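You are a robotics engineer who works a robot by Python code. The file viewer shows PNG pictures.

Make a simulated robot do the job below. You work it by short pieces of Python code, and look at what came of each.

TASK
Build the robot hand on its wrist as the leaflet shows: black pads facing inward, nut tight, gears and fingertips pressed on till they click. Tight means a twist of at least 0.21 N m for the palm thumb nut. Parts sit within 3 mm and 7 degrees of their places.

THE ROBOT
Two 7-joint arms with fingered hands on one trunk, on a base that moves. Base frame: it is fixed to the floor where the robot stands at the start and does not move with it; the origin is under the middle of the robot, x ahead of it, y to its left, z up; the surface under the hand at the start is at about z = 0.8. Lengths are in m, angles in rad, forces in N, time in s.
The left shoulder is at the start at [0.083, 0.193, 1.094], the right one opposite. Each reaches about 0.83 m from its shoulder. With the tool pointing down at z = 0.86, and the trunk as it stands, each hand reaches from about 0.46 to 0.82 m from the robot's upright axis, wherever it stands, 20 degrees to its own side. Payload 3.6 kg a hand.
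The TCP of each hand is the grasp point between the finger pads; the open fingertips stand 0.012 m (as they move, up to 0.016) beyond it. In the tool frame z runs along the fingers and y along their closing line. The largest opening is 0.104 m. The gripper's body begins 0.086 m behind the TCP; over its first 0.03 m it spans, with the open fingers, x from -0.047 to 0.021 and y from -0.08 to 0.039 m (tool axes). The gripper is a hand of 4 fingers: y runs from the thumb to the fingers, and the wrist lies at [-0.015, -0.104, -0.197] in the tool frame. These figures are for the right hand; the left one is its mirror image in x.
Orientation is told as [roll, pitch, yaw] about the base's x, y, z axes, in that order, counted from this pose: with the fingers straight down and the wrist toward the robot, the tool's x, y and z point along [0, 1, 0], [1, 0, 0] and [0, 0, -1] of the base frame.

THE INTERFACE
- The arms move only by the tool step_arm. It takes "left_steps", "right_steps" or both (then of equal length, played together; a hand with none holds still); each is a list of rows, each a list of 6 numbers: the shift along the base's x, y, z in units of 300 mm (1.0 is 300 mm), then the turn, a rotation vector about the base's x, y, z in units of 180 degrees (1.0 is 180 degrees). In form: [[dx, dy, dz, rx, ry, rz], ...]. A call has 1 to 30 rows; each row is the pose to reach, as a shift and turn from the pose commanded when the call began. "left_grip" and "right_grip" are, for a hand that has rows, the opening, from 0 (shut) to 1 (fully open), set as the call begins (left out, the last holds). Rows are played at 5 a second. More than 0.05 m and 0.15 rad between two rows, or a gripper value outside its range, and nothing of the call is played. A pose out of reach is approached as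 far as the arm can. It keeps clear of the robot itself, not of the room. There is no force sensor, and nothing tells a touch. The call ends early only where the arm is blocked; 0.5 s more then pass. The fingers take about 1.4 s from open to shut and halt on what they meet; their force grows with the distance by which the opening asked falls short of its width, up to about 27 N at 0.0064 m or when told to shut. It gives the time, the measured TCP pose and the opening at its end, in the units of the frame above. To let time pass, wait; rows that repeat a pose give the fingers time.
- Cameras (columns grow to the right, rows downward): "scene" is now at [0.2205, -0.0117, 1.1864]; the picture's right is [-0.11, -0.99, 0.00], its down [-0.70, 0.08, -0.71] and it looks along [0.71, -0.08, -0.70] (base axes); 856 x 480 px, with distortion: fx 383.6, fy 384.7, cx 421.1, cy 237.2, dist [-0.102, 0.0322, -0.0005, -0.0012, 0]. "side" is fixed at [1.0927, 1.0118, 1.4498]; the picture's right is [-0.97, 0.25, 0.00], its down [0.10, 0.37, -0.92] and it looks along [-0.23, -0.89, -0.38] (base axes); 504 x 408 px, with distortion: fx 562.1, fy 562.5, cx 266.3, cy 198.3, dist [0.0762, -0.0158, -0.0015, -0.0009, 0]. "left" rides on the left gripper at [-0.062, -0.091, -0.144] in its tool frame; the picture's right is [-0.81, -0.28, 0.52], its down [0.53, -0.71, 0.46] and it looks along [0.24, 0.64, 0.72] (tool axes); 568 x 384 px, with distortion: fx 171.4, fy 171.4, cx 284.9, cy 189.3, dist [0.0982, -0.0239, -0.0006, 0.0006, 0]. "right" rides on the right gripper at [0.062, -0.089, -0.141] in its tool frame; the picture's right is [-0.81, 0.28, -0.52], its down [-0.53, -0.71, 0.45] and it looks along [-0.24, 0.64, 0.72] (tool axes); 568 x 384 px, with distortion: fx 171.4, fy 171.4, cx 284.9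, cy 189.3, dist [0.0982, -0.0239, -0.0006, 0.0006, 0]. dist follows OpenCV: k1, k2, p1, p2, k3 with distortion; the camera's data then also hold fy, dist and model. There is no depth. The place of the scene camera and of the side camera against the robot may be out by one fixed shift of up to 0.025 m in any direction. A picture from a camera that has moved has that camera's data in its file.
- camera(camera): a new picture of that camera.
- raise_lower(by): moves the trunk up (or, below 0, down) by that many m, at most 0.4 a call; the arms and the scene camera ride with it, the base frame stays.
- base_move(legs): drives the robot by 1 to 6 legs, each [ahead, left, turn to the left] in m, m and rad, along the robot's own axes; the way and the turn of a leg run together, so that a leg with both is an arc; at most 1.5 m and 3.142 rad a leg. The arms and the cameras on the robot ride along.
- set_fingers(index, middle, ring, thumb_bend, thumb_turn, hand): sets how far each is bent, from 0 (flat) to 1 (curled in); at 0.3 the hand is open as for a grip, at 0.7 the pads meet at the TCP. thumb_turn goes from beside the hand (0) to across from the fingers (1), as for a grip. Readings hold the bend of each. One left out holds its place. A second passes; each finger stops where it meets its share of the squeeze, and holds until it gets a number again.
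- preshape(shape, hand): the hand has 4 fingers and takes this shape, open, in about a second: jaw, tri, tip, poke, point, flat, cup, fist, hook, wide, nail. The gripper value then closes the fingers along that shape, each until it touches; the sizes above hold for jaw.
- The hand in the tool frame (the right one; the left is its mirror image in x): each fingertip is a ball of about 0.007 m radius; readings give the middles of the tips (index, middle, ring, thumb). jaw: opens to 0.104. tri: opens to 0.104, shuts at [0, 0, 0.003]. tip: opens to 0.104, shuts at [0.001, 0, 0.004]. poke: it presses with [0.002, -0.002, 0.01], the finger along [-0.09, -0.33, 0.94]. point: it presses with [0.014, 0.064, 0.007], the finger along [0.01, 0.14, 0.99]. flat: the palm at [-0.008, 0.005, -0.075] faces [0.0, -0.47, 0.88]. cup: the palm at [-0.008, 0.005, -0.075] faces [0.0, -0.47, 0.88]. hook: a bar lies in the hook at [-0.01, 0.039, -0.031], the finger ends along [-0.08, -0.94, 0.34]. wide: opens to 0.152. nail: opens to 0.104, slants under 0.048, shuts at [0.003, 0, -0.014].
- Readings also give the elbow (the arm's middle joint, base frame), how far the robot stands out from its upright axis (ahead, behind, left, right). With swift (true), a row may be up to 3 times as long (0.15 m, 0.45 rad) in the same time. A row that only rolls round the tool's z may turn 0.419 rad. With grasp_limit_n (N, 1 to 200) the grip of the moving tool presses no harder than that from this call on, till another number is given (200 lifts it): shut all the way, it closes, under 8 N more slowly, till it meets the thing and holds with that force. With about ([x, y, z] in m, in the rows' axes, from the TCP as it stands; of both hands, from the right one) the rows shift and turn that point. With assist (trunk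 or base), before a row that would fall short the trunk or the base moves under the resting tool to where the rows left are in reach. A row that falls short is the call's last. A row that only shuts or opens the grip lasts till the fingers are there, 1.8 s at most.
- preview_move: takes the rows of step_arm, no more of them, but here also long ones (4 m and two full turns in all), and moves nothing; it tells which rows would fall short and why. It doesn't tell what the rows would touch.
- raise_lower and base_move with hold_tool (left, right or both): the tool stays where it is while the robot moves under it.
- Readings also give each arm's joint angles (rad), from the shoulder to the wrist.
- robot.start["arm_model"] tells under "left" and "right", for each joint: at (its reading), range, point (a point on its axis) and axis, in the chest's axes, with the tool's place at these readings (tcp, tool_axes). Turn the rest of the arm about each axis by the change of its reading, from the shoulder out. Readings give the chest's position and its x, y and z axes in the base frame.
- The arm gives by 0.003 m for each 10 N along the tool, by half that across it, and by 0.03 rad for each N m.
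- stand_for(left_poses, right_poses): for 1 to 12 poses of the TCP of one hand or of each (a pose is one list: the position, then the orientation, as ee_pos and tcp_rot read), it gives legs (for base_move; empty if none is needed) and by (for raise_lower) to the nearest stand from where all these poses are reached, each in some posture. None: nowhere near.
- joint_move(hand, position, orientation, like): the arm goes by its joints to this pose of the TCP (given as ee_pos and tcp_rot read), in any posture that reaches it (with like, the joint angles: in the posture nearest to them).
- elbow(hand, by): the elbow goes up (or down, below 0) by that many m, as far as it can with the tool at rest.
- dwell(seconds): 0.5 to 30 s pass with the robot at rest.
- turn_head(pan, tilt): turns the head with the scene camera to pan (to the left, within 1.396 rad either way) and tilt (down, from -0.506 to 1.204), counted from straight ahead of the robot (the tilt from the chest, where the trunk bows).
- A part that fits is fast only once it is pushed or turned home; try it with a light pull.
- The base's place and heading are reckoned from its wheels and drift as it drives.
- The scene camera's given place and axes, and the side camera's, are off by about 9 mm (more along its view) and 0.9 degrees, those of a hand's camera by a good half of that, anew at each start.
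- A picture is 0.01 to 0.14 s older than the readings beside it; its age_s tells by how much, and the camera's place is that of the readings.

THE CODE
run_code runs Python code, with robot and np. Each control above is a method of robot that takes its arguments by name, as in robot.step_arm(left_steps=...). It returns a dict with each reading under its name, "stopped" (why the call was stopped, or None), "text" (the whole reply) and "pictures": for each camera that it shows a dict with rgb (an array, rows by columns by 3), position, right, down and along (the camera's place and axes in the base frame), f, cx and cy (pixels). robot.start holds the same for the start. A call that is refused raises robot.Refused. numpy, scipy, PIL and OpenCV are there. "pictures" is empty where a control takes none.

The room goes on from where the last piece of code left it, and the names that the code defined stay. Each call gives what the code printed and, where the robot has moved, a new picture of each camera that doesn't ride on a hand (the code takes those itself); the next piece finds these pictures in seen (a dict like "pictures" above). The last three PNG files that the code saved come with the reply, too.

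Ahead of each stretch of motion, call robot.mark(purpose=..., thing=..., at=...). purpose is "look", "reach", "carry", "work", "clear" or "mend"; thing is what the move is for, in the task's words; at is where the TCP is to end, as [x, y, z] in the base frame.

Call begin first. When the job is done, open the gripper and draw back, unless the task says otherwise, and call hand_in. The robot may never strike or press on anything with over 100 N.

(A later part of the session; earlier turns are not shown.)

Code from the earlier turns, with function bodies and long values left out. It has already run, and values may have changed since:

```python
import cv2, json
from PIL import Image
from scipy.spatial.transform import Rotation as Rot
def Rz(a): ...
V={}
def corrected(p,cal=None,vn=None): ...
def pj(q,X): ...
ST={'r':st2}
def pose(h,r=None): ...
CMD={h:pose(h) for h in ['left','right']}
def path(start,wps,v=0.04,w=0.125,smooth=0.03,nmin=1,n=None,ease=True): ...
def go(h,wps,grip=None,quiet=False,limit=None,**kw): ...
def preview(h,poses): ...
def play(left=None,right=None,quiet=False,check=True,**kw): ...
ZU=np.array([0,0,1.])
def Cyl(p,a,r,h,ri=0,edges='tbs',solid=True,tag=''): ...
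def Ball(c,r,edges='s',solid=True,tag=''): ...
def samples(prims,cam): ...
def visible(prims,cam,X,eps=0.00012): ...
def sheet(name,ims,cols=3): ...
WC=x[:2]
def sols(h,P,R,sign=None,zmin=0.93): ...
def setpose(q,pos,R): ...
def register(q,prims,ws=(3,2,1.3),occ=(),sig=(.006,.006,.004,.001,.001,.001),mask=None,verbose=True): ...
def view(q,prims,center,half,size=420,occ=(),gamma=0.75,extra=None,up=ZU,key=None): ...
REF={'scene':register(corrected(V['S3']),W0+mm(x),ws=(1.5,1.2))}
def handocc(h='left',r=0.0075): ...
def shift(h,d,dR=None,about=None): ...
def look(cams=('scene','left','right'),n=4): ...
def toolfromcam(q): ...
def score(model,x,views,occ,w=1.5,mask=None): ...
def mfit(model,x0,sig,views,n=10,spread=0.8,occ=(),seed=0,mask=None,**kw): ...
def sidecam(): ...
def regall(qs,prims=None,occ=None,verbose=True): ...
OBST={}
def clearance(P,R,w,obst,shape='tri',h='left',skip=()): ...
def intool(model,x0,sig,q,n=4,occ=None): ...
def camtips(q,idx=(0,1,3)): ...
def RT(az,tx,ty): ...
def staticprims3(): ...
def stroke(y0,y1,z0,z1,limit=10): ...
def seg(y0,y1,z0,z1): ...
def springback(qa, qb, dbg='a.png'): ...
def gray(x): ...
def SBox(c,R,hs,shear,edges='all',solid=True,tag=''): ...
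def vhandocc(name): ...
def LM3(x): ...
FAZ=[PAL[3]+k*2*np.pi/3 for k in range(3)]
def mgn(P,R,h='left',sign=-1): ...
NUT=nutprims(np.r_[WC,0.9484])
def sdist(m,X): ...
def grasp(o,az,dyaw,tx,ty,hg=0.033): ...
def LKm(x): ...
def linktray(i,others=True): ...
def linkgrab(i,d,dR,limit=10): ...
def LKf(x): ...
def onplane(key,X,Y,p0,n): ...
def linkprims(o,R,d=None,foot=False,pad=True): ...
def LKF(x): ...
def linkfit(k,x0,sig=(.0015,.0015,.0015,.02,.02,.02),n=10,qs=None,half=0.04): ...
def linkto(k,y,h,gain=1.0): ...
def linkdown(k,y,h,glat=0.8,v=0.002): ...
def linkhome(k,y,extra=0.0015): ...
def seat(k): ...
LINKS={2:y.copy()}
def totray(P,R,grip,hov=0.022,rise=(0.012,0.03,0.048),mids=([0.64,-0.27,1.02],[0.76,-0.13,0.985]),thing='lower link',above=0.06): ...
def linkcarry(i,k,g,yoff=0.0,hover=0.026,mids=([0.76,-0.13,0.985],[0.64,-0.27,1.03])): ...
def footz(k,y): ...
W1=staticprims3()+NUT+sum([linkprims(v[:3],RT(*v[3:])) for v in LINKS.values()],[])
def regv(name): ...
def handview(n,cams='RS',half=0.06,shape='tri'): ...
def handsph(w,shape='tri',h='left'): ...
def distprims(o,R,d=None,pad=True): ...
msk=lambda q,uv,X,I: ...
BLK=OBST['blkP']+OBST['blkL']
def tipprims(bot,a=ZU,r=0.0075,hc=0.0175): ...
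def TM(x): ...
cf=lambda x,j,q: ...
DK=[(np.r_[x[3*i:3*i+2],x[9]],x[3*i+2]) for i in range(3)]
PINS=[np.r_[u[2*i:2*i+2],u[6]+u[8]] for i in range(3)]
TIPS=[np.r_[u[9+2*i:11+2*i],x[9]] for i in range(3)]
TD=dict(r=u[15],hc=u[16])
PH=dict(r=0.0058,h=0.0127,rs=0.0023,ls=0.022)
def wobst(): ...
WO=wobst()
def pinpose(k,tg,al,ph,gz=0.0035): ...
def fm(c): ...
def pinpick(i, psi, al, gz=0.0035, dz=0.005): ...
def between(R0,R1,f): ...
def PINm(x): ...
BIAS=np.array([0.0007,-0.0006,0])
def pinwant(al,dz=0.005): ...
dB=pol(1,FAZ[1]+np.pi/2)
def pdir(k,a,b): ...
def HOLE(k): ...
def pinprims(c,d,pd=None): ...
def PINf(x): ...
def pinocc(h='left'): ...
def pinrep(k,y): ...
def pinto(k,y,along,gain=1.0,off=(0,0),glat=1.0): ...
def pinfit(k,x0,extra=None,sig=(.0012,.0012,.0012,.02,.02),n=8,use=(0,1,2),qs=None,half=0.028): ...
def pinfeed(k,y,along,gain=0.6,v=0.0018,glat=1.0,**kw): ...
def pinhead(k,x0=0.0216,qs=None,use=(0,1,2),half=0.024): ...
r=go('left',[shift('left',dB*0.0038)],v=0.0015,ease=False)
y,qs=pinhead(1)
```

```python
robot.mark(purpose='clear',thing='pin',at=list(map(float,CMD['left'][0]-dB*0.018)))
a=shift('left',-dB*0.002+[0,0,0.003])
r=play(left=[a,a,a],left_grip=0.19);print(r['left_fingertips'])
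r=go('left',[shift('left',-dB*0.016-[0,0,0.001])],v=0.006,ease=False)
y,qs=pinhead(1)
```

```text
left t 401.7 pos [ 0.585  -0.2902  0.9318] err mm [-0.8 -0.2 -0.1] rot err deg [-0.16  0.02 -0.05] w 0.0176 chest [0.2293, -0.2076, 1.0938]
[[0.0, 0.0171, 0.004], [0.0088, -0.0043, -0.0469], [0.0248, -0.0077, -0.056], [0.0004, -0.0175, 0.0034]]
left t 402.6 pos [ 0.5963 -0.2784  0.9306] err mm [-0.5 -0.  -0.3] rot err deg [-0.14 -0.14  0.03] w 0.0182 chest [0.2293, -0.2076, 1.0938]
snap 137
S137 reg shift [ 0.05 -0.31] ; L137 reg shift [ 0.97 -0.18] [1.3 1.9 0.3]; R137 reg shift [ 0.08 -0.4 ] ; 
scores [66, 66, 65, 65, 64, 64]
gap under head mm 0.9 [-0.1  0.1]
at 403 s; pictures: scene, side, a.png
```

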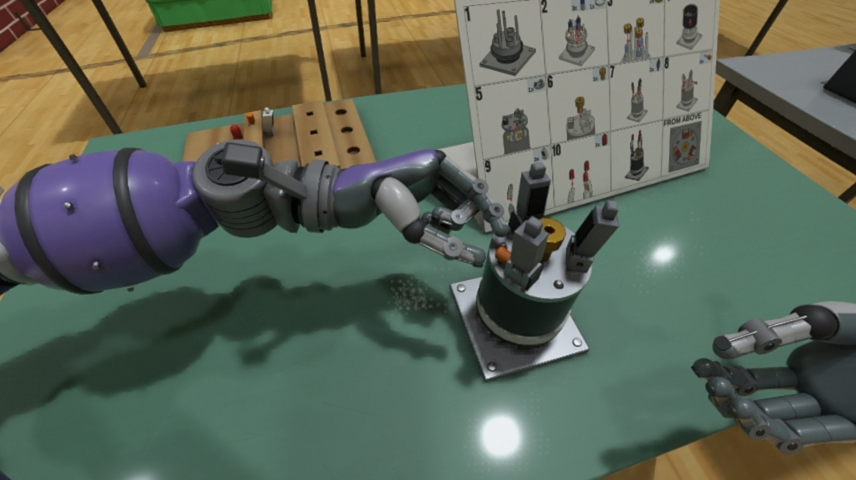

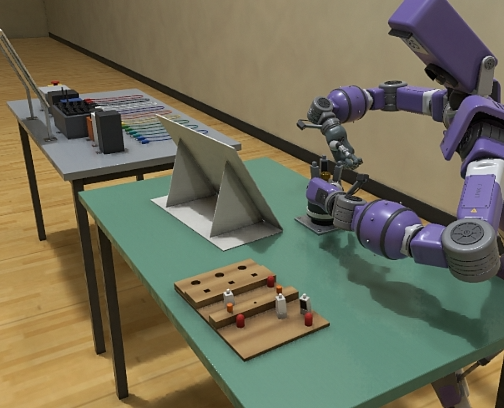

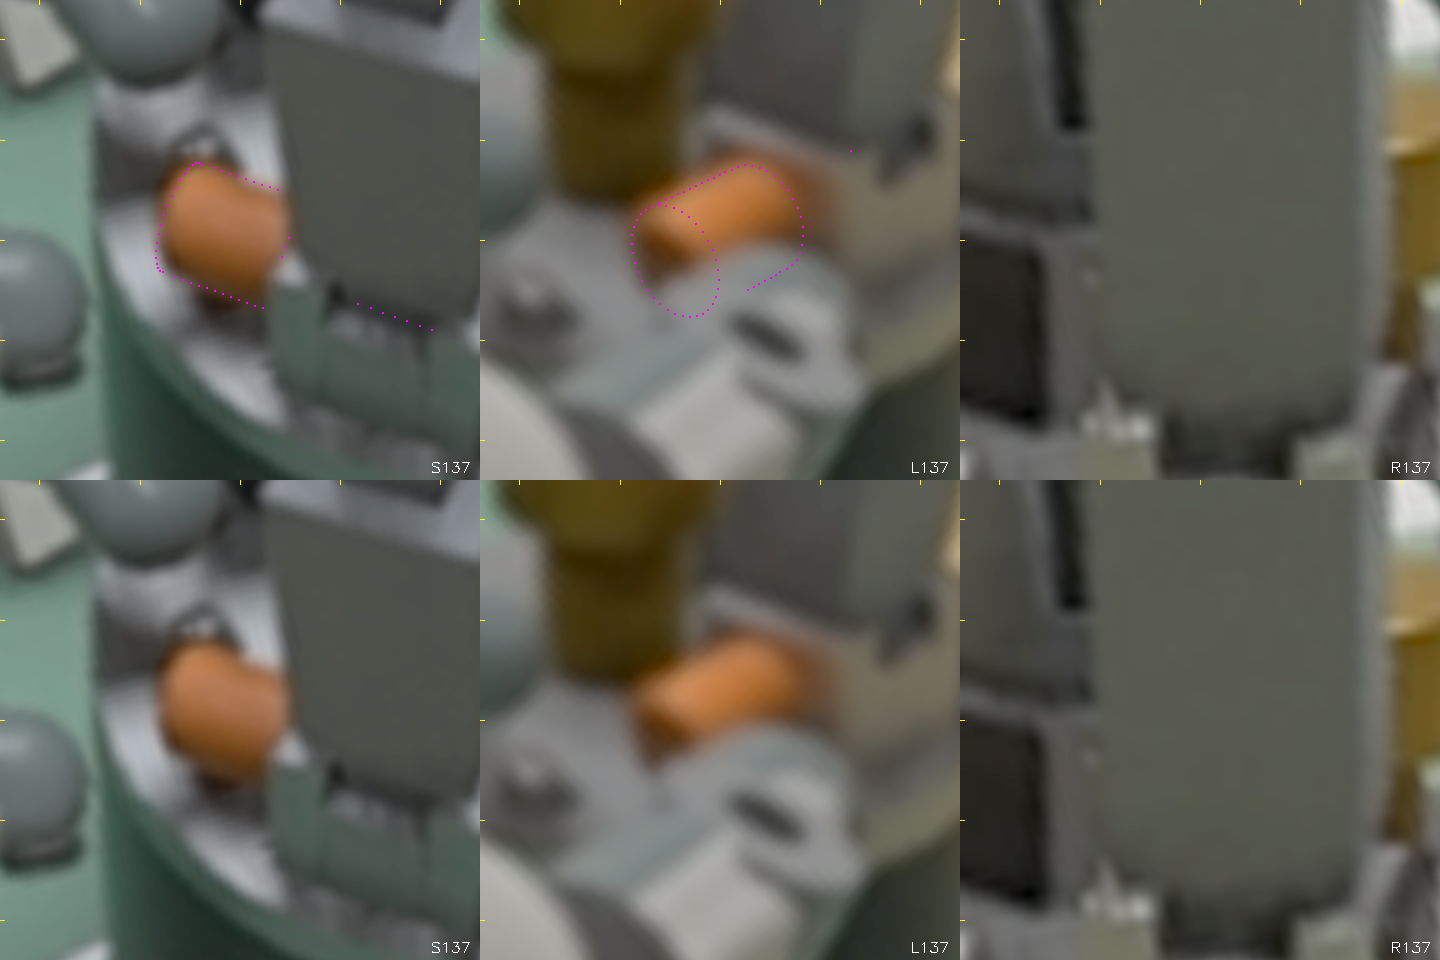

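```python
def pinpush(k,qL,gap,over=0.004,use=(0,1,2)):
    d=pdir(k,0,0);Rk=Rz(FAZ[k]);Pc,Rc=toolfromcam(qL);pinch=Pc+Rc@(np.array([0,0,0.0035])-BIAS)
    e=Rk.T@(pinch-HOLE(k));print('pinch now',(e*1000).round(1))
    touch=-(gap+PH['h']+0.0062)
    a=shift('left',Rk@[-e[0],min(0,touch-0.005-e[1]),0.0004-e[2]]);b=(a[0]+d*(touch+over-min(e[1],touch-0.005)),a[1])
    robot.mark(purpose='work',thing='pin',at=list(map(float,b[0])))
    play(left=[a,a,a],left_grip=0.0,grasp_limit_n=8,quiet=True)
    r=play(left=path(a,[b],v=0.002,ease=False));print(r['left_fingertips'])
    return pinhead(k,use=use)
y,qs=pinpush(1,qs[1],0.0009)
Pc,Rc=toolfromcam(qs[1]);print((Rz(FAZ[1]).T@(Pc+Rc@(np.array([0,0,0.0035])-BIAS)-HOLE(1))*1000).round(1))
```

```text
pinch now [  2.7 -25.8   6.3]
left t 405.4 pos [ 0.5952 -0.2857  0.9299] err mm [3.3 1.8 4.9] rot err deg [-0.68 -0.01  0.17] w 0.0 chest [0.2292, -0.2068, 1.0941]
[[-0.0026, -0.001, 0.0022], [0.0075, -0.004, -0.0508], [0.0247, -0.0079, -0.0584], [0.0044, -0.0012, 0.0016]]
snap 138
S138 reg shift [ 0.39 -0.11] ; L138 reg shift [ 0.13 -0.05] [0.6 2.2 0.9]; R138 reg shift [ 0.71 -0.4 ] ; 
scores [53, 53, 53, 52, 52, 51]
gap under head mm 0.3 [ 0.2 -0.1]
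[ -1.4 -19.6   4.4]
at 405 s; pictures: scene, side, a.png
```

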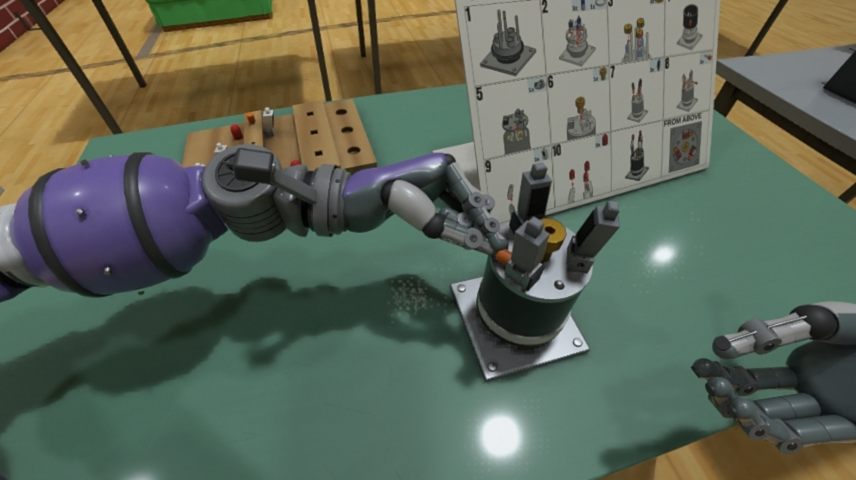

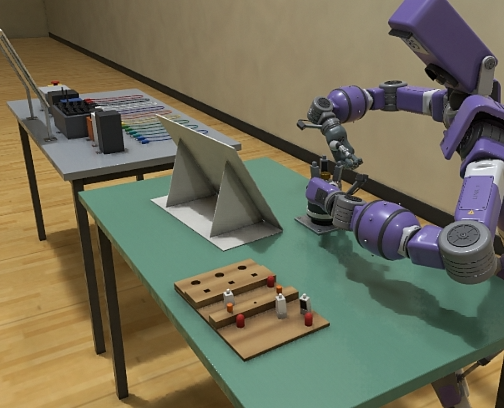

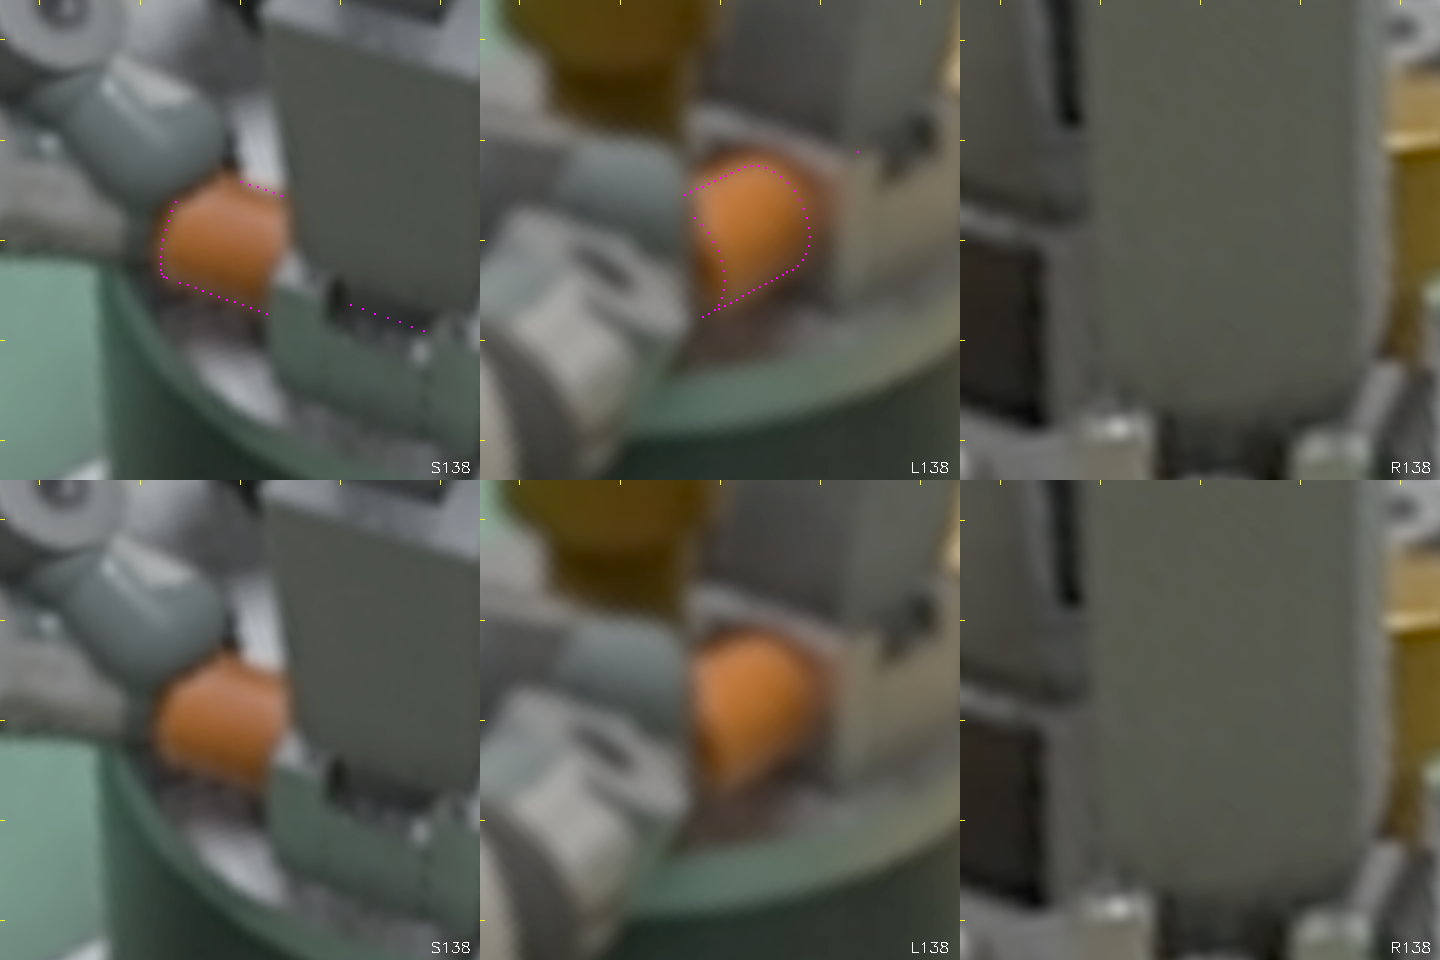

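```python
robot.mark(purpose='clear',thing='pin',at=list(map(float,CMD['left'][0]-dB*0.04+[0,0,0.012])))
r=play(left=[shift('left',-dB*0.004+[0,0,0.005]),shift('left',-dB*0.012+[0,0,0.009]),shift('left',-dB*0.026+[0,0,0.012])]);print(r['left_fingertips'])
y,qs=pinhead(1)
Pc,Rc=toolfromcam(qs[1]);print('cam-based minus reading',((Pc-pose('left')[0])*1000).round(1),'in tool',(Rc.T@(Pc-pose('left')[0])*1000).round(1))
f=np.array(r['left_fingertips'])
sheet('b.png',[view(q,[Ball(Pc+Rc@f[i],0.006,solid=False) for i in (0,3)],Pc,0.03,size=480,gamma=0.7) for q in qs])
```

```text
left t 406.6 pos [ 0.6095 -0.27    0.938 ] err mm [-0.2 -1.4  1. ] rot err deg [-0.16  0.02  0.01] w 0.0 chest [0.2296, -0.2076, 1.0947]
[[-0.0032, -0.0016, 0.004], [0.0089, -0.0038, -0.0547], [0.0255, -0.0064, -0.0638], [0.0045, -0.0014, 0.0001]]
snap 139
S139 reg shift [ 0.2  -0.16] ; L139 reg shift [ 0.34 -0.58] [0.5 3.2 0.4]; R139 reg shift [ 0.17 -0.37] ; 
scores [80, 80, 80, 78, 77, 75]
gap under head mm 0.6 [ 0.8 -0.2]
cam-based minus reading [-0.7  3.8  0.4] in tool [-0.2 -2.9 -2.7]
at 407 s; pictures: scene, side, a.png, b.png
```

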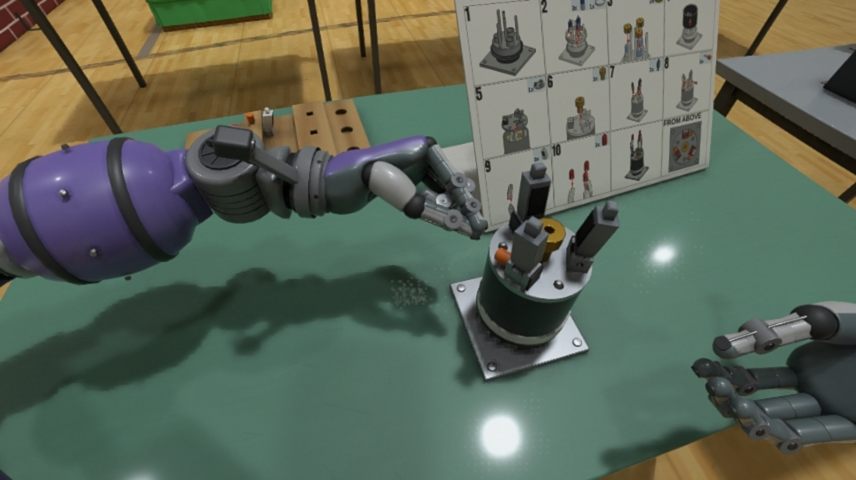

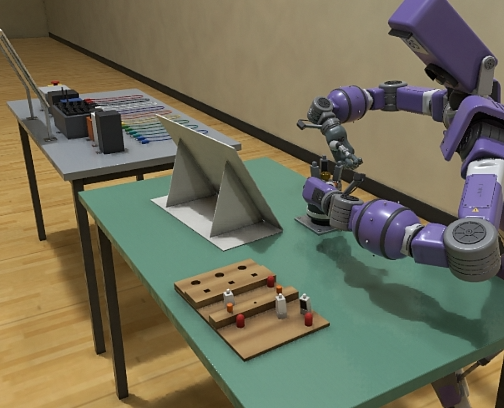

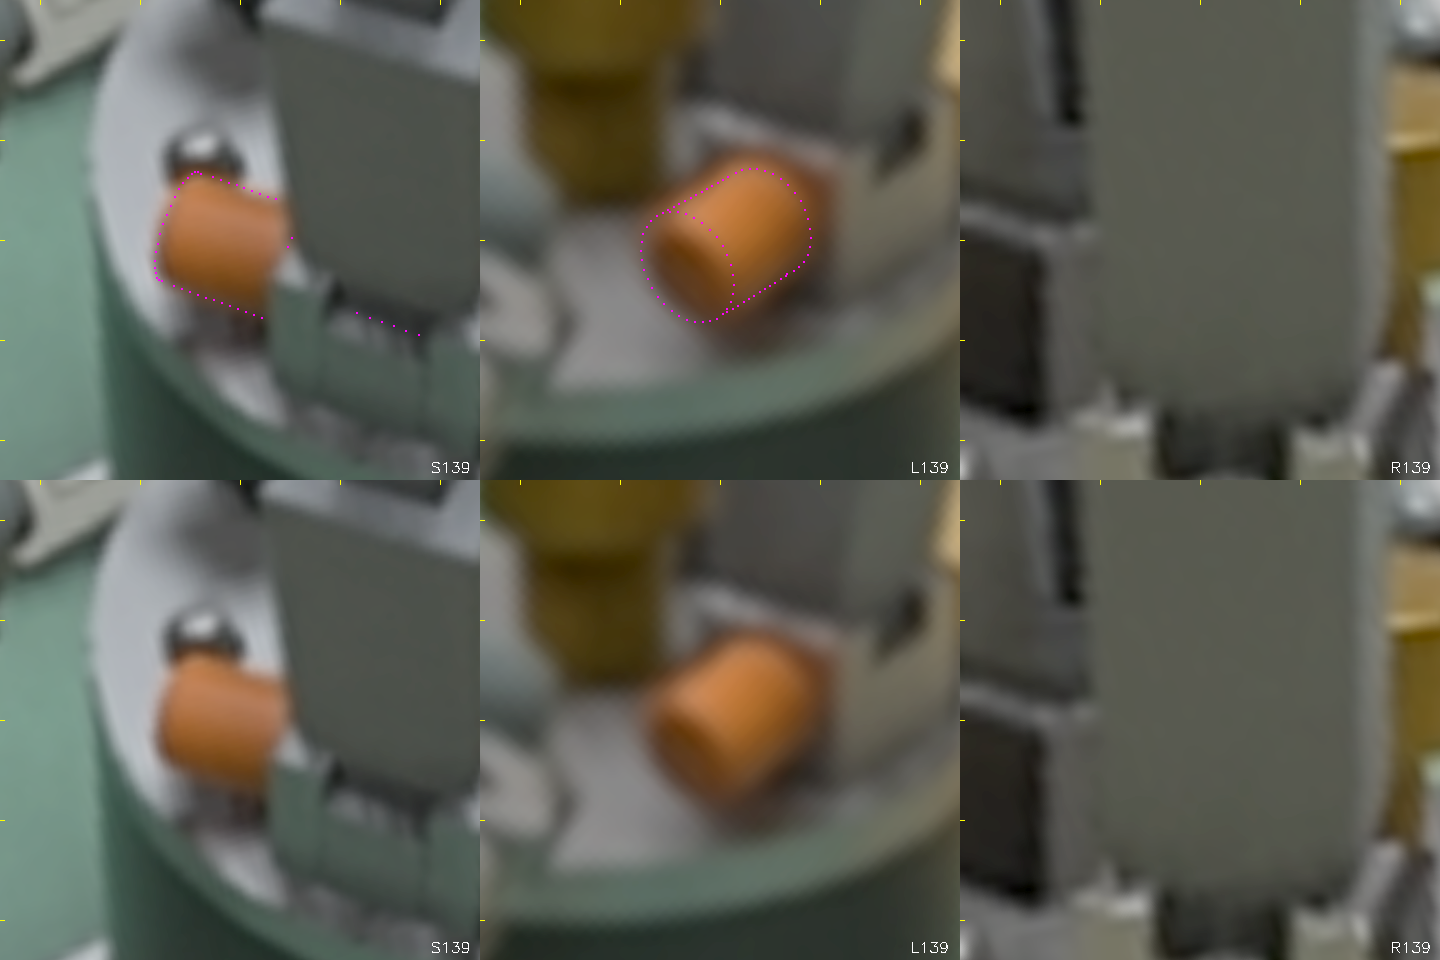

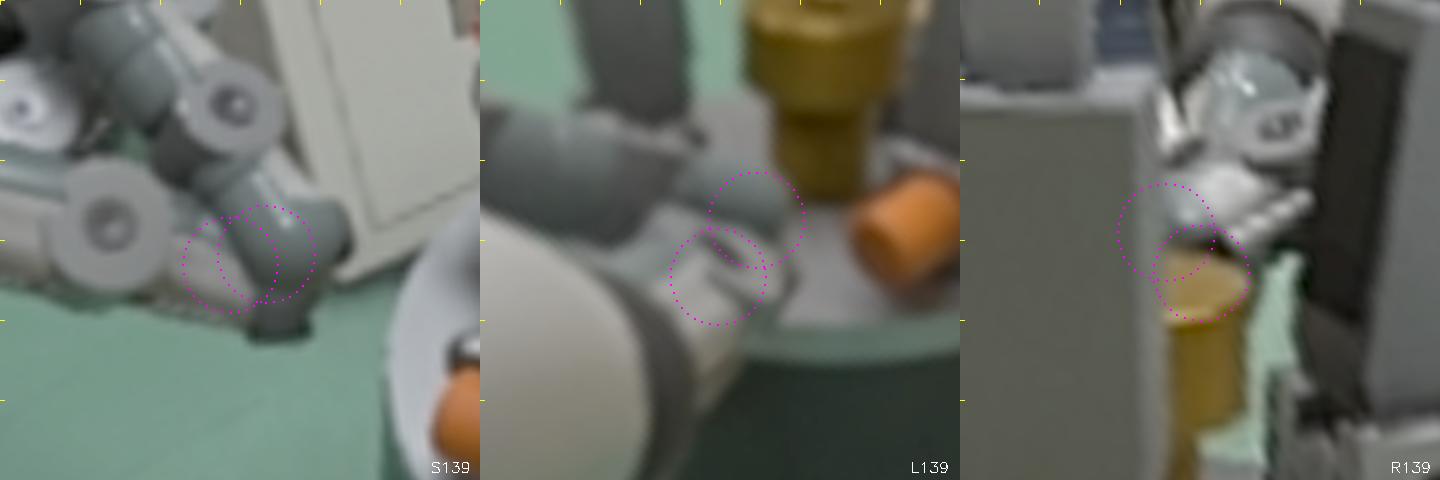

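```python
PINOK={1:pinprims(HOLE(1)-pdir(1,0,0)*0.0005,pdir(1,0,0))[:1]}
W1=staticprims3()+NUT+sum([linkprims(v[:3],RT(*v[3:])) for v in LINKS.values()],[])+PINOK[1]
OBST.pop('pin2',None);WO['pinB']=PINOK[1]
ALA,PHA=-62,-166
print(CMD['right'][0],CMD['right'][1].round(2),ST['r']['right_joint angles'])
cam_t=np.array([0.062,-0.089,-0.141])
for ang in (15,22,28,35):
    dR=Rz(np.radians(ang));Pr=np.r_[WC,0]+dR@(CMD['right'][0]-np.r_[WC,0]);Rr=dR@CMD['right'][1];cam=Pr+Rr@cam_t
    print(ang,Pr.round(3),'cam rel hole',(Rz(FAZ[0]).T@(cam-HOLE(0))).round(3),preview('right',path(CMD['right'],[(Pr,Rr)]))['text'][:60],fm(clearance(Pr,Rr,0.01,WO,'jaw','right')))
PA,RA=pinpose(0,-0.05,ALA,PHA);print(PA,RA.round(2),'left cam',PA+RA@[-0.062,-0.091,-0.144],'wrist',PA+RA@[0.015,-0.104,-0.197])
for tg in (-0.07,-0.045,-0.028):
    Q,mg,E=sols('left',*pinpose(0,tg,ALA,PHA),-1);print(np.c_[Q,mg,E].round(2))
for psi in (-55,-62,-70):
    P,R=pinpick(2,psi,ALA);Q,mg,E=sols('left',P,R,-1);print(psi,fm(clearance(P,R,0.024,OBST,'tip',skip=['pin3'])),fm(clearance(P,R,0.024,OBST,'tip',skip=['pin3','blkP'])),np.c_[Q,mg,E][mg.argmax()].round(2))
```

```text
[ 0.4803 -0.4302  0.9433] [[ 0.93 -0.36 -0.01]
 [ 0.02  0.    1.  ]
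 [-0.36 -0.93  0.01]] [2.014, 1.051, -1.508, 1.803, -0.67, 1.501, -1.117]
15 [ 0.51  -0.456  0.943] cam rel hole [-0.061 -0.229  0.076] every row is in reach
right fingertips at the last pose, as  94.5li23
22 [ 0.526 -0.466  0.943] cam rel hole [-0.031 -0.231  0.076] every row is in reach
right fingertips at the last pose, as  94.0li23
28 [ 0.541 -0.472  0.943] cam rel hole [-0.006 -0.229  0.076] every row is in reach
right fingertips at the last pose, as  94.3li23
35 [ 0.558 -0.478  0.943] cam rel hole [ 0.023 -0.224  0.076] right hand would fall short: row 6 (row 6: joint 6 at its en 94.7shl0
[ 0.6405 -0.3697  0.929 ] [[-0.14  0.93 -0.34]
 [ 0.88  0.28  0.39]
 [ 0.46 -0.24 -0.86]] left cam [ 0.6136 -0.5054  1.0462] wrist [ 0.6084 -0.462   1.1298]
[[ 2.37 -0.03 -1.75  1.16  1.52 -1.99  1.59  0.02  0.59 -0.19  1.15]
 [ 2.45 -0.05 -1.87  1.16  1.64 -1.91  1.59  0.09  0.58 -0.2   1.16]
 [ 2.52 -0.07 -1.98  1.16  1.75 -1.83  1.58  0.17  0.57 -0.2   1.18]]
[[ 2.41  0.06 -1.78  1.32  1.58 -1.98  1.66  0.03  0.6  -0.17  1.16]
 [ 2.49  0.03 -1.89  1.32  1.68 -1.89  1.66  0.12  0.59 -0.17  1.18]
 [ 2.56  0.   -2.01  1.32  1.79 -1.8   1.64  0.21  0.58 -0.18  1.2 ]
 [ 2.64 -0.03 -2.12  1.32  1.89 -1.71  1.62  0.29  0.57 -0.18  1.21]]
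[[ 2.43  0.11 -1.79  1.42  1.61 -1.96  1.71  0.04  0.6  -0.15  1.16]
 [ 2.51  0.08 -1.91  1.42  1.71 -1.87  1.7   0.14  0.59 -0.16  1.18]
 [ 2.59  0.05 -2.02  1.42  1.8  -1.78  1.68  0.23  0.58 -0.16  1.2 ]
 [ 2.67  0.01 -2.13  1.42  1.9  -1.69  1.65  0.3   0.57 -0.17  1.22]]
-55  3.8blP3  6.1d333 [ 0.58  1.12  0.02  1.39  1.16 -0.32  1.22  1.12  0.46  0.21  0.95]
-62  3.8blP3  8.3d333 [ 0.67  1.04  0.09  1.27  1.59 -0.47  0.63  1.23  0.47  0.19  0.93]
-70  3.8blP3 11.0d333 [ 0.81  1.05  0.    1.09  1.92 -0.62  0.24  0.94  0.49  0.19  0.94]
at 407 s; pictures: scene, side
```

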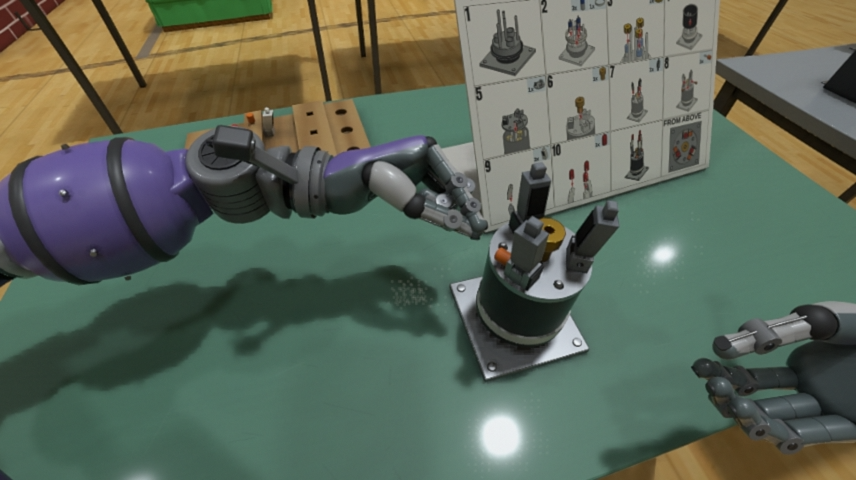

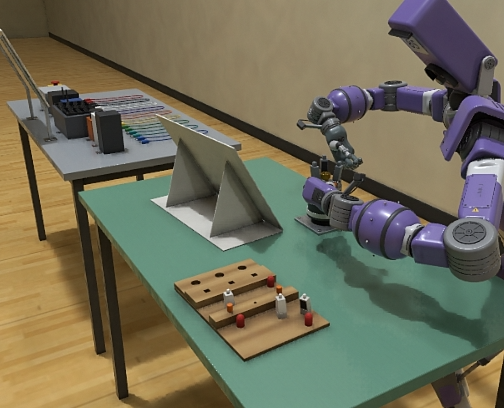

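```python
RcamT=np.array([[-0.81,0.28,-0.52],[-0.53,-0.71,0.45],[-0.24,0.64,0.72]]);U,_,Vt=np.linalg.svd(RcamT);RcamT=U@Vt
def sph(P,R,w,shape,h):
    a=handsph(w,shape,h);return P+a[:,:3]@R.T,a[:,3]
def gap2(A,B): return (np.linalg.norm(A[0][:,None]-B[0][None],axis=2)-A[1][:,None]-B[1][None]).min()
def obs_search(cam,target,lefts,obst,maxrot=70,top=8,n=4000,seed=0):
    rng=np.random.default_rng(seed);R0=CMD['right'][1];out=[];aR=handsph(0.01,'jaw','right');own=[Ball(s[:3],s[3],edges='') for s in aR if s[4] not in (5,)]
    for v in rng.normal(size=(n,3))*np.radians(maxrot)/2:
        if np.linalg.norm(v)>np.radians(maxrot): continue
        R=Rot.from_rotvec(v).as_matrix()@R0;P=cam-R@cam_t;t=R.T@(target-P);c=RcamT@(t-cam_t)
        if c[2]<=0 or abs(c[0]/c[2])>1.15 or abs(c[1]/c[2])>0.65: continue
        pts=t+np.array([[0,0,0],[.04,0,0],[-.04,0,0],[0,.04,0],[0,-.04,0],[0,0,.04],[0,0,-.04]])
        if not visible(own,cam_t,pts).all(): continue
        S=sph(P,R,0.01,'jaw','right');g=min(gap2(S,L) for L in lefts)
        if g<0.04: continue
        cl=clearance(P,R,0.01,obst,'jaw','right')[0]
        if cl<0.04: continue
        Q,mg,E=sols('right',P,R,1)
        if not len(Q): continue
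        out.append((min(g,0.08)+min(cl,0.06)+0.08*min(mg.max(),0.5)-0.03*np.linalg.norm(v),g,cl,mg.max(),np.degrees(np.linalg.norm(v)),P,R,Q[mg.argmax()],E[mg.argmax()],c[:2]/c[2]))
    out.sort(key=lambda o:-o[0])
    for o in out[:top]: print(np.round(o[1:5],3),o[5].round(3),o[7].round(2),o[8].round(2),o[9].round(2))
    return out
leftsA=[sph(*pinpose(0,tg,ALA,PHA),0.01,'tip','left') for tg in (-0.07,-0.05,-0.028)]
camA=HOLE(0)+Rz(FAZ[0])@[-0.002,-0.235,0.078]
out=obs_search(camA,HOLE(0),leftsA,WO)
```

```text
[ 0.046  0.06   0.445 35.846] [ 0.586 -0.47   0.893] [ 2.32  0.53 -2.12  1.1  -0.51  1.56 -2.1 ] [ 0.37 -0.63  1.11] [-0.74  0.31]
[ 0.048  0.055  0.514 40.732] [ 0.603 -0.447  0.897] [ 2.2   0.57 -1.95  1.1  -0.48  1.49 -2.18] [ 0.36 -0.64  1.08] [-0.52  0.23]
[ 0.043  0.056  0.589 35.315] [ 0.607 -0.447  0.894] [ 2.23  0.6  -1.97  1.18 -0.51  1.42 -2.04] [ 0.36 -0.64  1.09] [-0.51  0.33]
[ 0.042  0.065  0.442 32.211] [ 0.589 -0.459  0.899] [ 2.25  0.58 -1.97  1.14 -0.57  1.56 -1.98] [ 0.36 -0.64  1.1 ] [-0.63  0.29]
[ 0.044  0.052  0.503 37.203] [ 0.597 -0.467  0.885] [ 2.25  0.58 -1.97  1.14 -0.64  1.5  -2.04] [ 0.36 -0.64  1.1 ] [-0.71  0.39]
[ 0.048  0.054  0.44  42.027] [ 0.59  -0.465  0.892] [ 2.27  0.52 -2.1   1.05 -0.46  1.57 -2.26] [ 0.38 -0.63  1.1 ] [-0.69  0.21]
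[ 0.041  0.056  0.463 35.094] [ 0.591 -0.473  0.886] [ 2.26  0.58 -1.97  1.14 -0.67  1.54 -1.97] [ 0.36 -0.64  1.1 ] [-0.76  0.42]
[ 0.048  0.057  0.392 39.99 ] [ 0.581 -0.482  0.888] [ 2.3   0.51 -2.1   1.05 -0.58  1.62 -2.16] [ 0.38 -0.62  1.11] [-0.88  0.3 ]
at 407 s; pictures: none, as the robot has not moved
```

```python
PobsA,RobsA=out[0][5],out[0][6]
P,R=pinpick(2,-66,ALA);p0,R0=CMD['left']
wps=[(np.array([0.68,-0.18,0.955]),between(R0,R,0.15)),(np.array([0.86,0.02,0.94]),between(R0,R,0.8)),(P+[0,0,0.065],R),(P+[0,0,0.022],R)]
ps=path(CMD['left'],wps,smooth=0.035,w=0.125)
pr=path(CMD['right'],[(PobsA,RobsA)],n=len(ps)-3)
ALLO={**WO,**OBST}
print([fm(clearance(p,R_,0.024,ALLO,'tip')) for p,R_ in ps]);print([fm(clearance(p,R_,0.01,WO,'jaw','right')) for p,R_ in pr])
robot.mark(purpose='reach',thing='pin',at=list(map(float,P)))
r=play(left=ps,right=pr,left_grip=0.24);print(r['left_elbow'],r['left_joint angles'],r['right_joint angles'],r['left_fingertips'])
REFold=dict(REF);REF.pop('right')
qS,qL,qR=look(n=6)
qR=register(qR,W1,ws=(6,4,3,2,1.3),occ=[]);qR=register(qR,W1,ws=(2,1.3),occ=[],sig=(.003,.003,.002,.002,.002,.002));print(qR['position'],qR['position']-corrected(V[qR['name']])['position'])
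y,t=intool(PINm,PINS[2],(.002,.002,.0003),qL)
sheet('a.png',[view(q,PINm(y)+(camtips(qL,(0,3)) if q is qL else []),y[:3]+[0,0,0.012],0.045,size=520,gamma=0.6) for q in (qS,qL)]+[view(qR,W1,np.r_[WC,0.92],0.08,size=520)],3)
```

```text
['28.9fos0', '63.9pam0', '101.3li00', '119.3d116', '115.8d116', '107.3ti14', '95.7pi14', '87.0d224', '78.2d224', '77.2d222', '71.3d222', '59.0d330', '47.5d333', '26.6d333', '14.7pi33']
['91.8shl0', '86.5shl0', '82.2shl0', '78.7shl0', '76.1shl0', '74.3shl0', '73.3shl0', '73.1tae0', '69.4tae0', '65.7tae0', '61.9tae1', '59.9tae1']
left t 410.9 pos [0.9344 0.0773 0.8592] err mm [-0.3 -0.3 -1.3] rot err deg [-0.22 -0.35 -0.05] w 0.0239 chest [0.2281, -0.208, 1.0965]
right t 410.9 pos [ 0.5866 -0.4685  0.8916] err mm [ 0.9  1.4 -1. ] rot err deg [-0.39  0.15 -0.31] w 0.0099 chest [0.2281, -0.208, 1.0965]
[0.4838, 0.2128, 0.9946] [0.785, 1.279, -0.295, 1.22, 2.239, -0.351, 0.271] [1.997, 0.586, -1.473, 1.096, -0.965, 1.759, -1.874] [[-0.0003, 0.0185, 0.0037], [0.0099, -0.0034, -0.0474], [0.0253, -0.0074, -0.0565], [0.0, -0.0197, 0.0029]]
snap 140
fit: [('R140', 841, 0.27)]
fit: [('R140', 839, 0.27)]
[ 0.6991 -0.5629  1.0185] [ 0.0011 -0.0036  0.0026]
scores [13, 11, 5, 4]
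world [0.9391 0.075  0.8417] in tool mm [14.8  2.8 11.3]
at 411 s; pictures: scene, side, a.png
```

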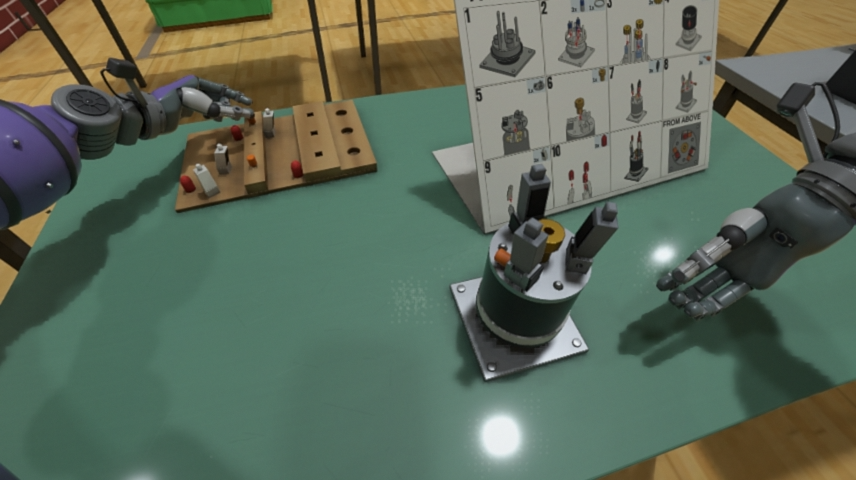

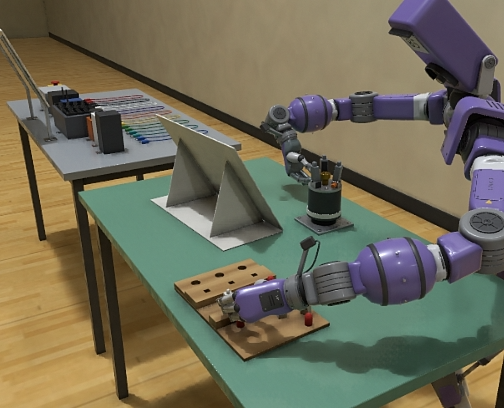

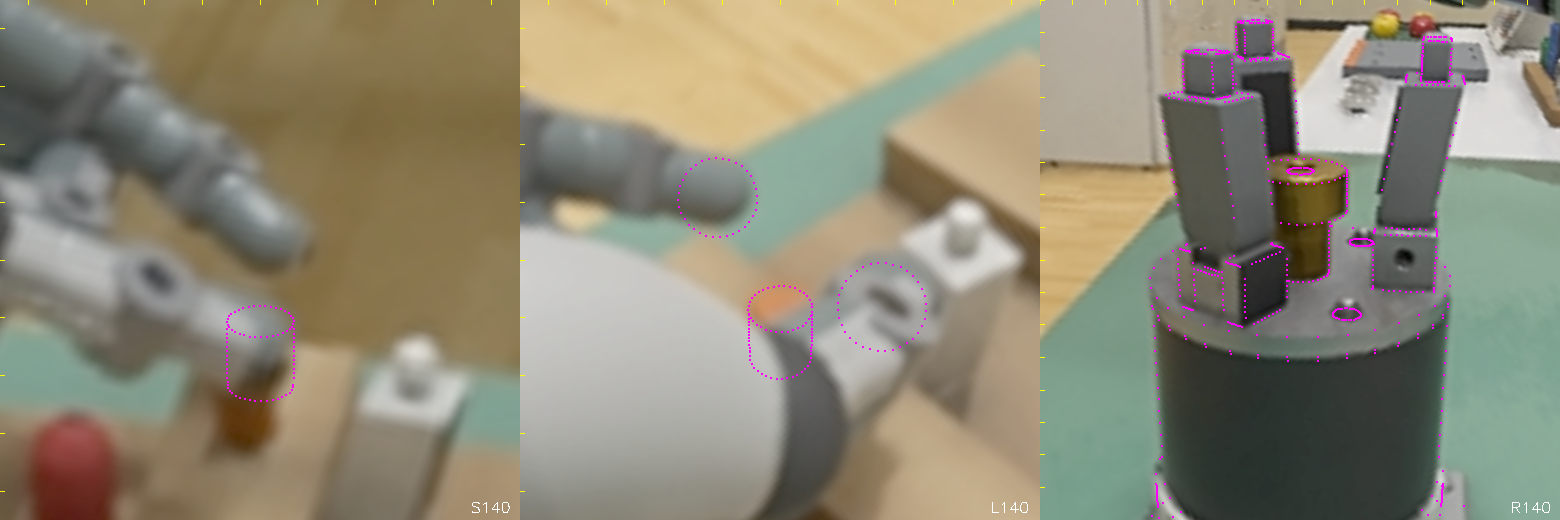

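```python
REF['right']=qR
def trayprims(pins=(0,2),ds=(0,1,2),tp=(0,1,2)):
    pr=sum([distprims(DK[i][0],Rz(DK[i][1])) for i in ds],[])+[Cyl(PINS[i]-[0,0,PH['h']],ZU,PH['r'],PH['h'],tag='pin') for i in pins]
    for i in tp: pr+=tipprims(TIPS[i],ZU,TD['r'],TD['hc'])
    return pr
def trayreg(qL,**kw):
    pr=trayprims(**kw);occ=BLK+pinocc()+handocc();best=None;rng=np.random.default_rng(0)
    for i in range(5):
        q0=setpose(qL,qL['position']+(i>0)*rng.normal(size=3)*0.0012,qL['R'])
        q=register(q0,pr,ws=(3,2,1.3),occ=occ,sig=(.003,.003,.003,.002,.002,.002),verbose=False);s=score(lambda x:pr,0,[q],occ)
        if best is None or s>best[0]: best=(s,q)
    q=best[1];print('tray reg',round(best[0]),((q['position']-qL['position'])*1000).round(1),'tool shift',((toolfromcam(q)[0]-toolfromcam(qL)[0])*1000).round(1));return q
q=trayreg(qL);Pc,Rc=toolfromcam(q);t=Rc.T@(PINS[2]-Pc);print(t,'world move',Rc@(t+BIAS-pinwant(ALA)),'by cmd',P-CMD['left'][0],'by reading',P-pose('left')[0])
im=q['rgb'].astype(np.uint8).copy();im=cv2.resize(im,None,fx=2.5,fy=2.5,interpolation=cv2.INTER_CUBIC)
pr=trayprims();X,T,I=samples(pr,q['position']);X=X[visible(pr+BLK,q['position'],X)]
for u in pj(q,X):
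    u=(u+0.5)*2.5-0.5
    if 0<=u[0]<im.shape[1]-1 and 0<=u[1]<im.shape[0]-1: im[int(u[1]),int(u[0])]=(255,0,255)
Image.fromarray(im).save('a.png')
```

```text
tray reg 199 [-2.  -0.4 -1.6] tool shift [-2.  -0.6 -1.5]
[0.0137 0.0019 0.0098] world move [ 0.0011  0.0017 -0.0207] by cmd [ 0.     0.    -0.022] by reading [ 0.0003  0.0003 -0.0207]
at 411 s; pictures: a.png
```

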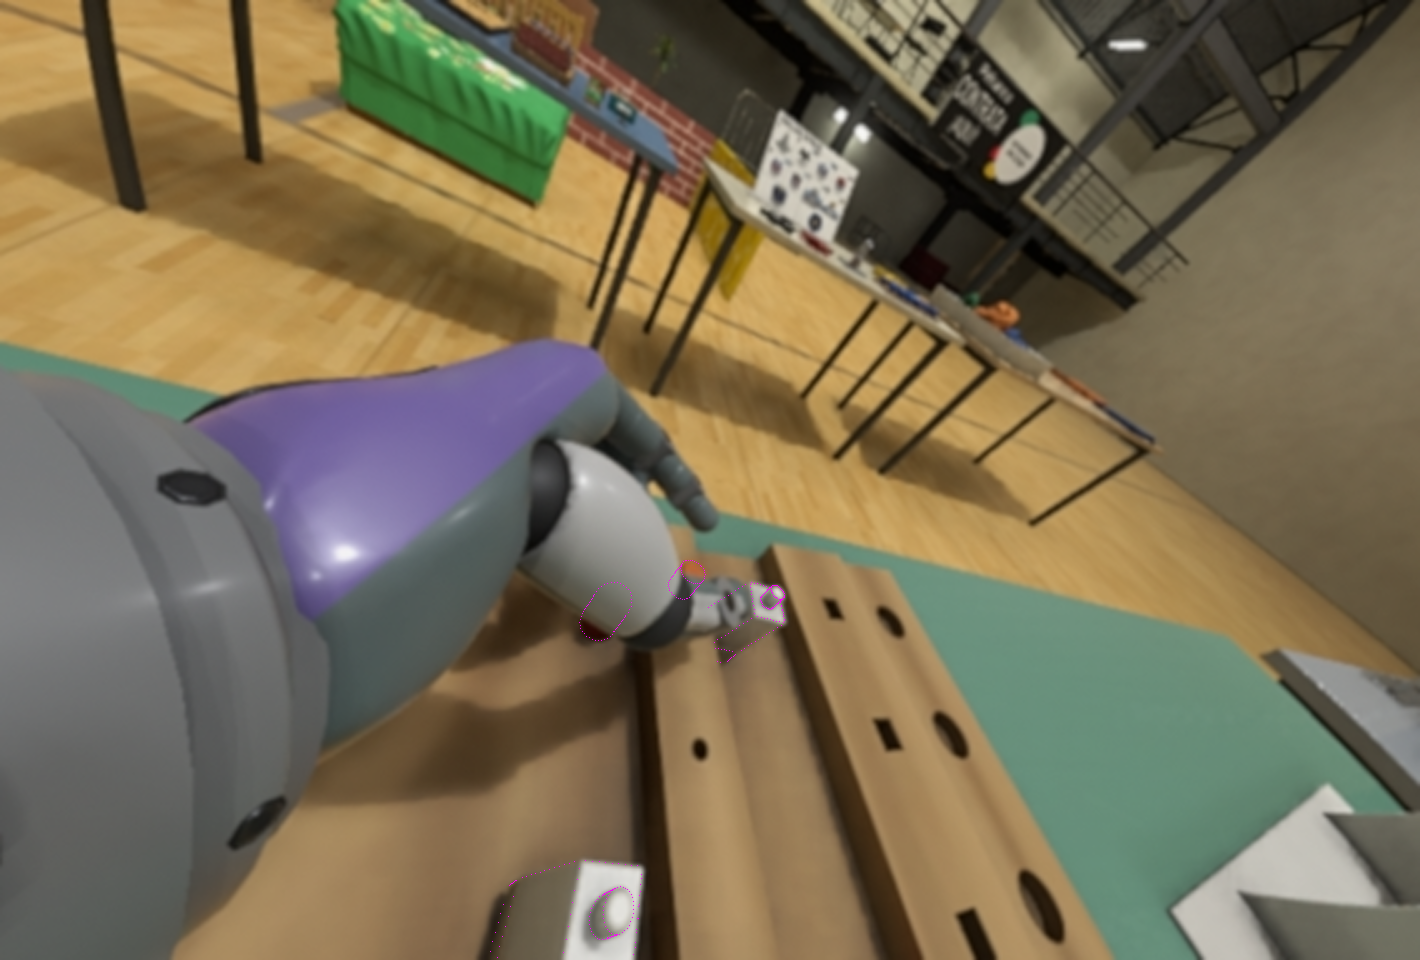

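```python
dd=np.array([0.001,0.0012,-0.0207])
go('left',[shift('left',[dd[0],dd[1],dd[2]*0.35]),shift('left',dd)],v=0.008)
qS,qL=look(('scene','left'),n=6);qD=sidecam()
q=trayreg(qL);Pc,Rc=toolfromcam(q);t=Rc.T@(PINS[2]-Pc);print('world move',Rc@(t+BIAS-pinwant(ALA)),'by reading',P-pose('left')[0])
sheet('a.png',[view(q_,PINm(PINS[2])+(camtips(q,(0,3)) if q_ is q else []),PINS[2]-[0,0,0.005],0.03,size=520,gamma=0.6) for q_ in (qS,q,qD)]+[view(q_,None,PINS[2]-[0,0,0.005],0.03,size=520,gamma=0.6) for q_ in (qS,q,qD)],3)
```

```text
left t 412.1 pos [0.9351 0.078  0.8386] err mm [-0.6 -0.8 -1.2] rot err deg [-0.22 -0.35 -0.05] w 0.0239 chest [0.2281, -0.208, 1.0965]
snap 141
tray reg 246 [-1.3  0.1 -1.7] tool shift [-1.1 -0.  -1.4]
world move [ 0.0005  0.0002 -0.0004] by reading [-0.0004 -0.0004 -0.0001]
at 412 s; pictures: scene, side, a.png
```

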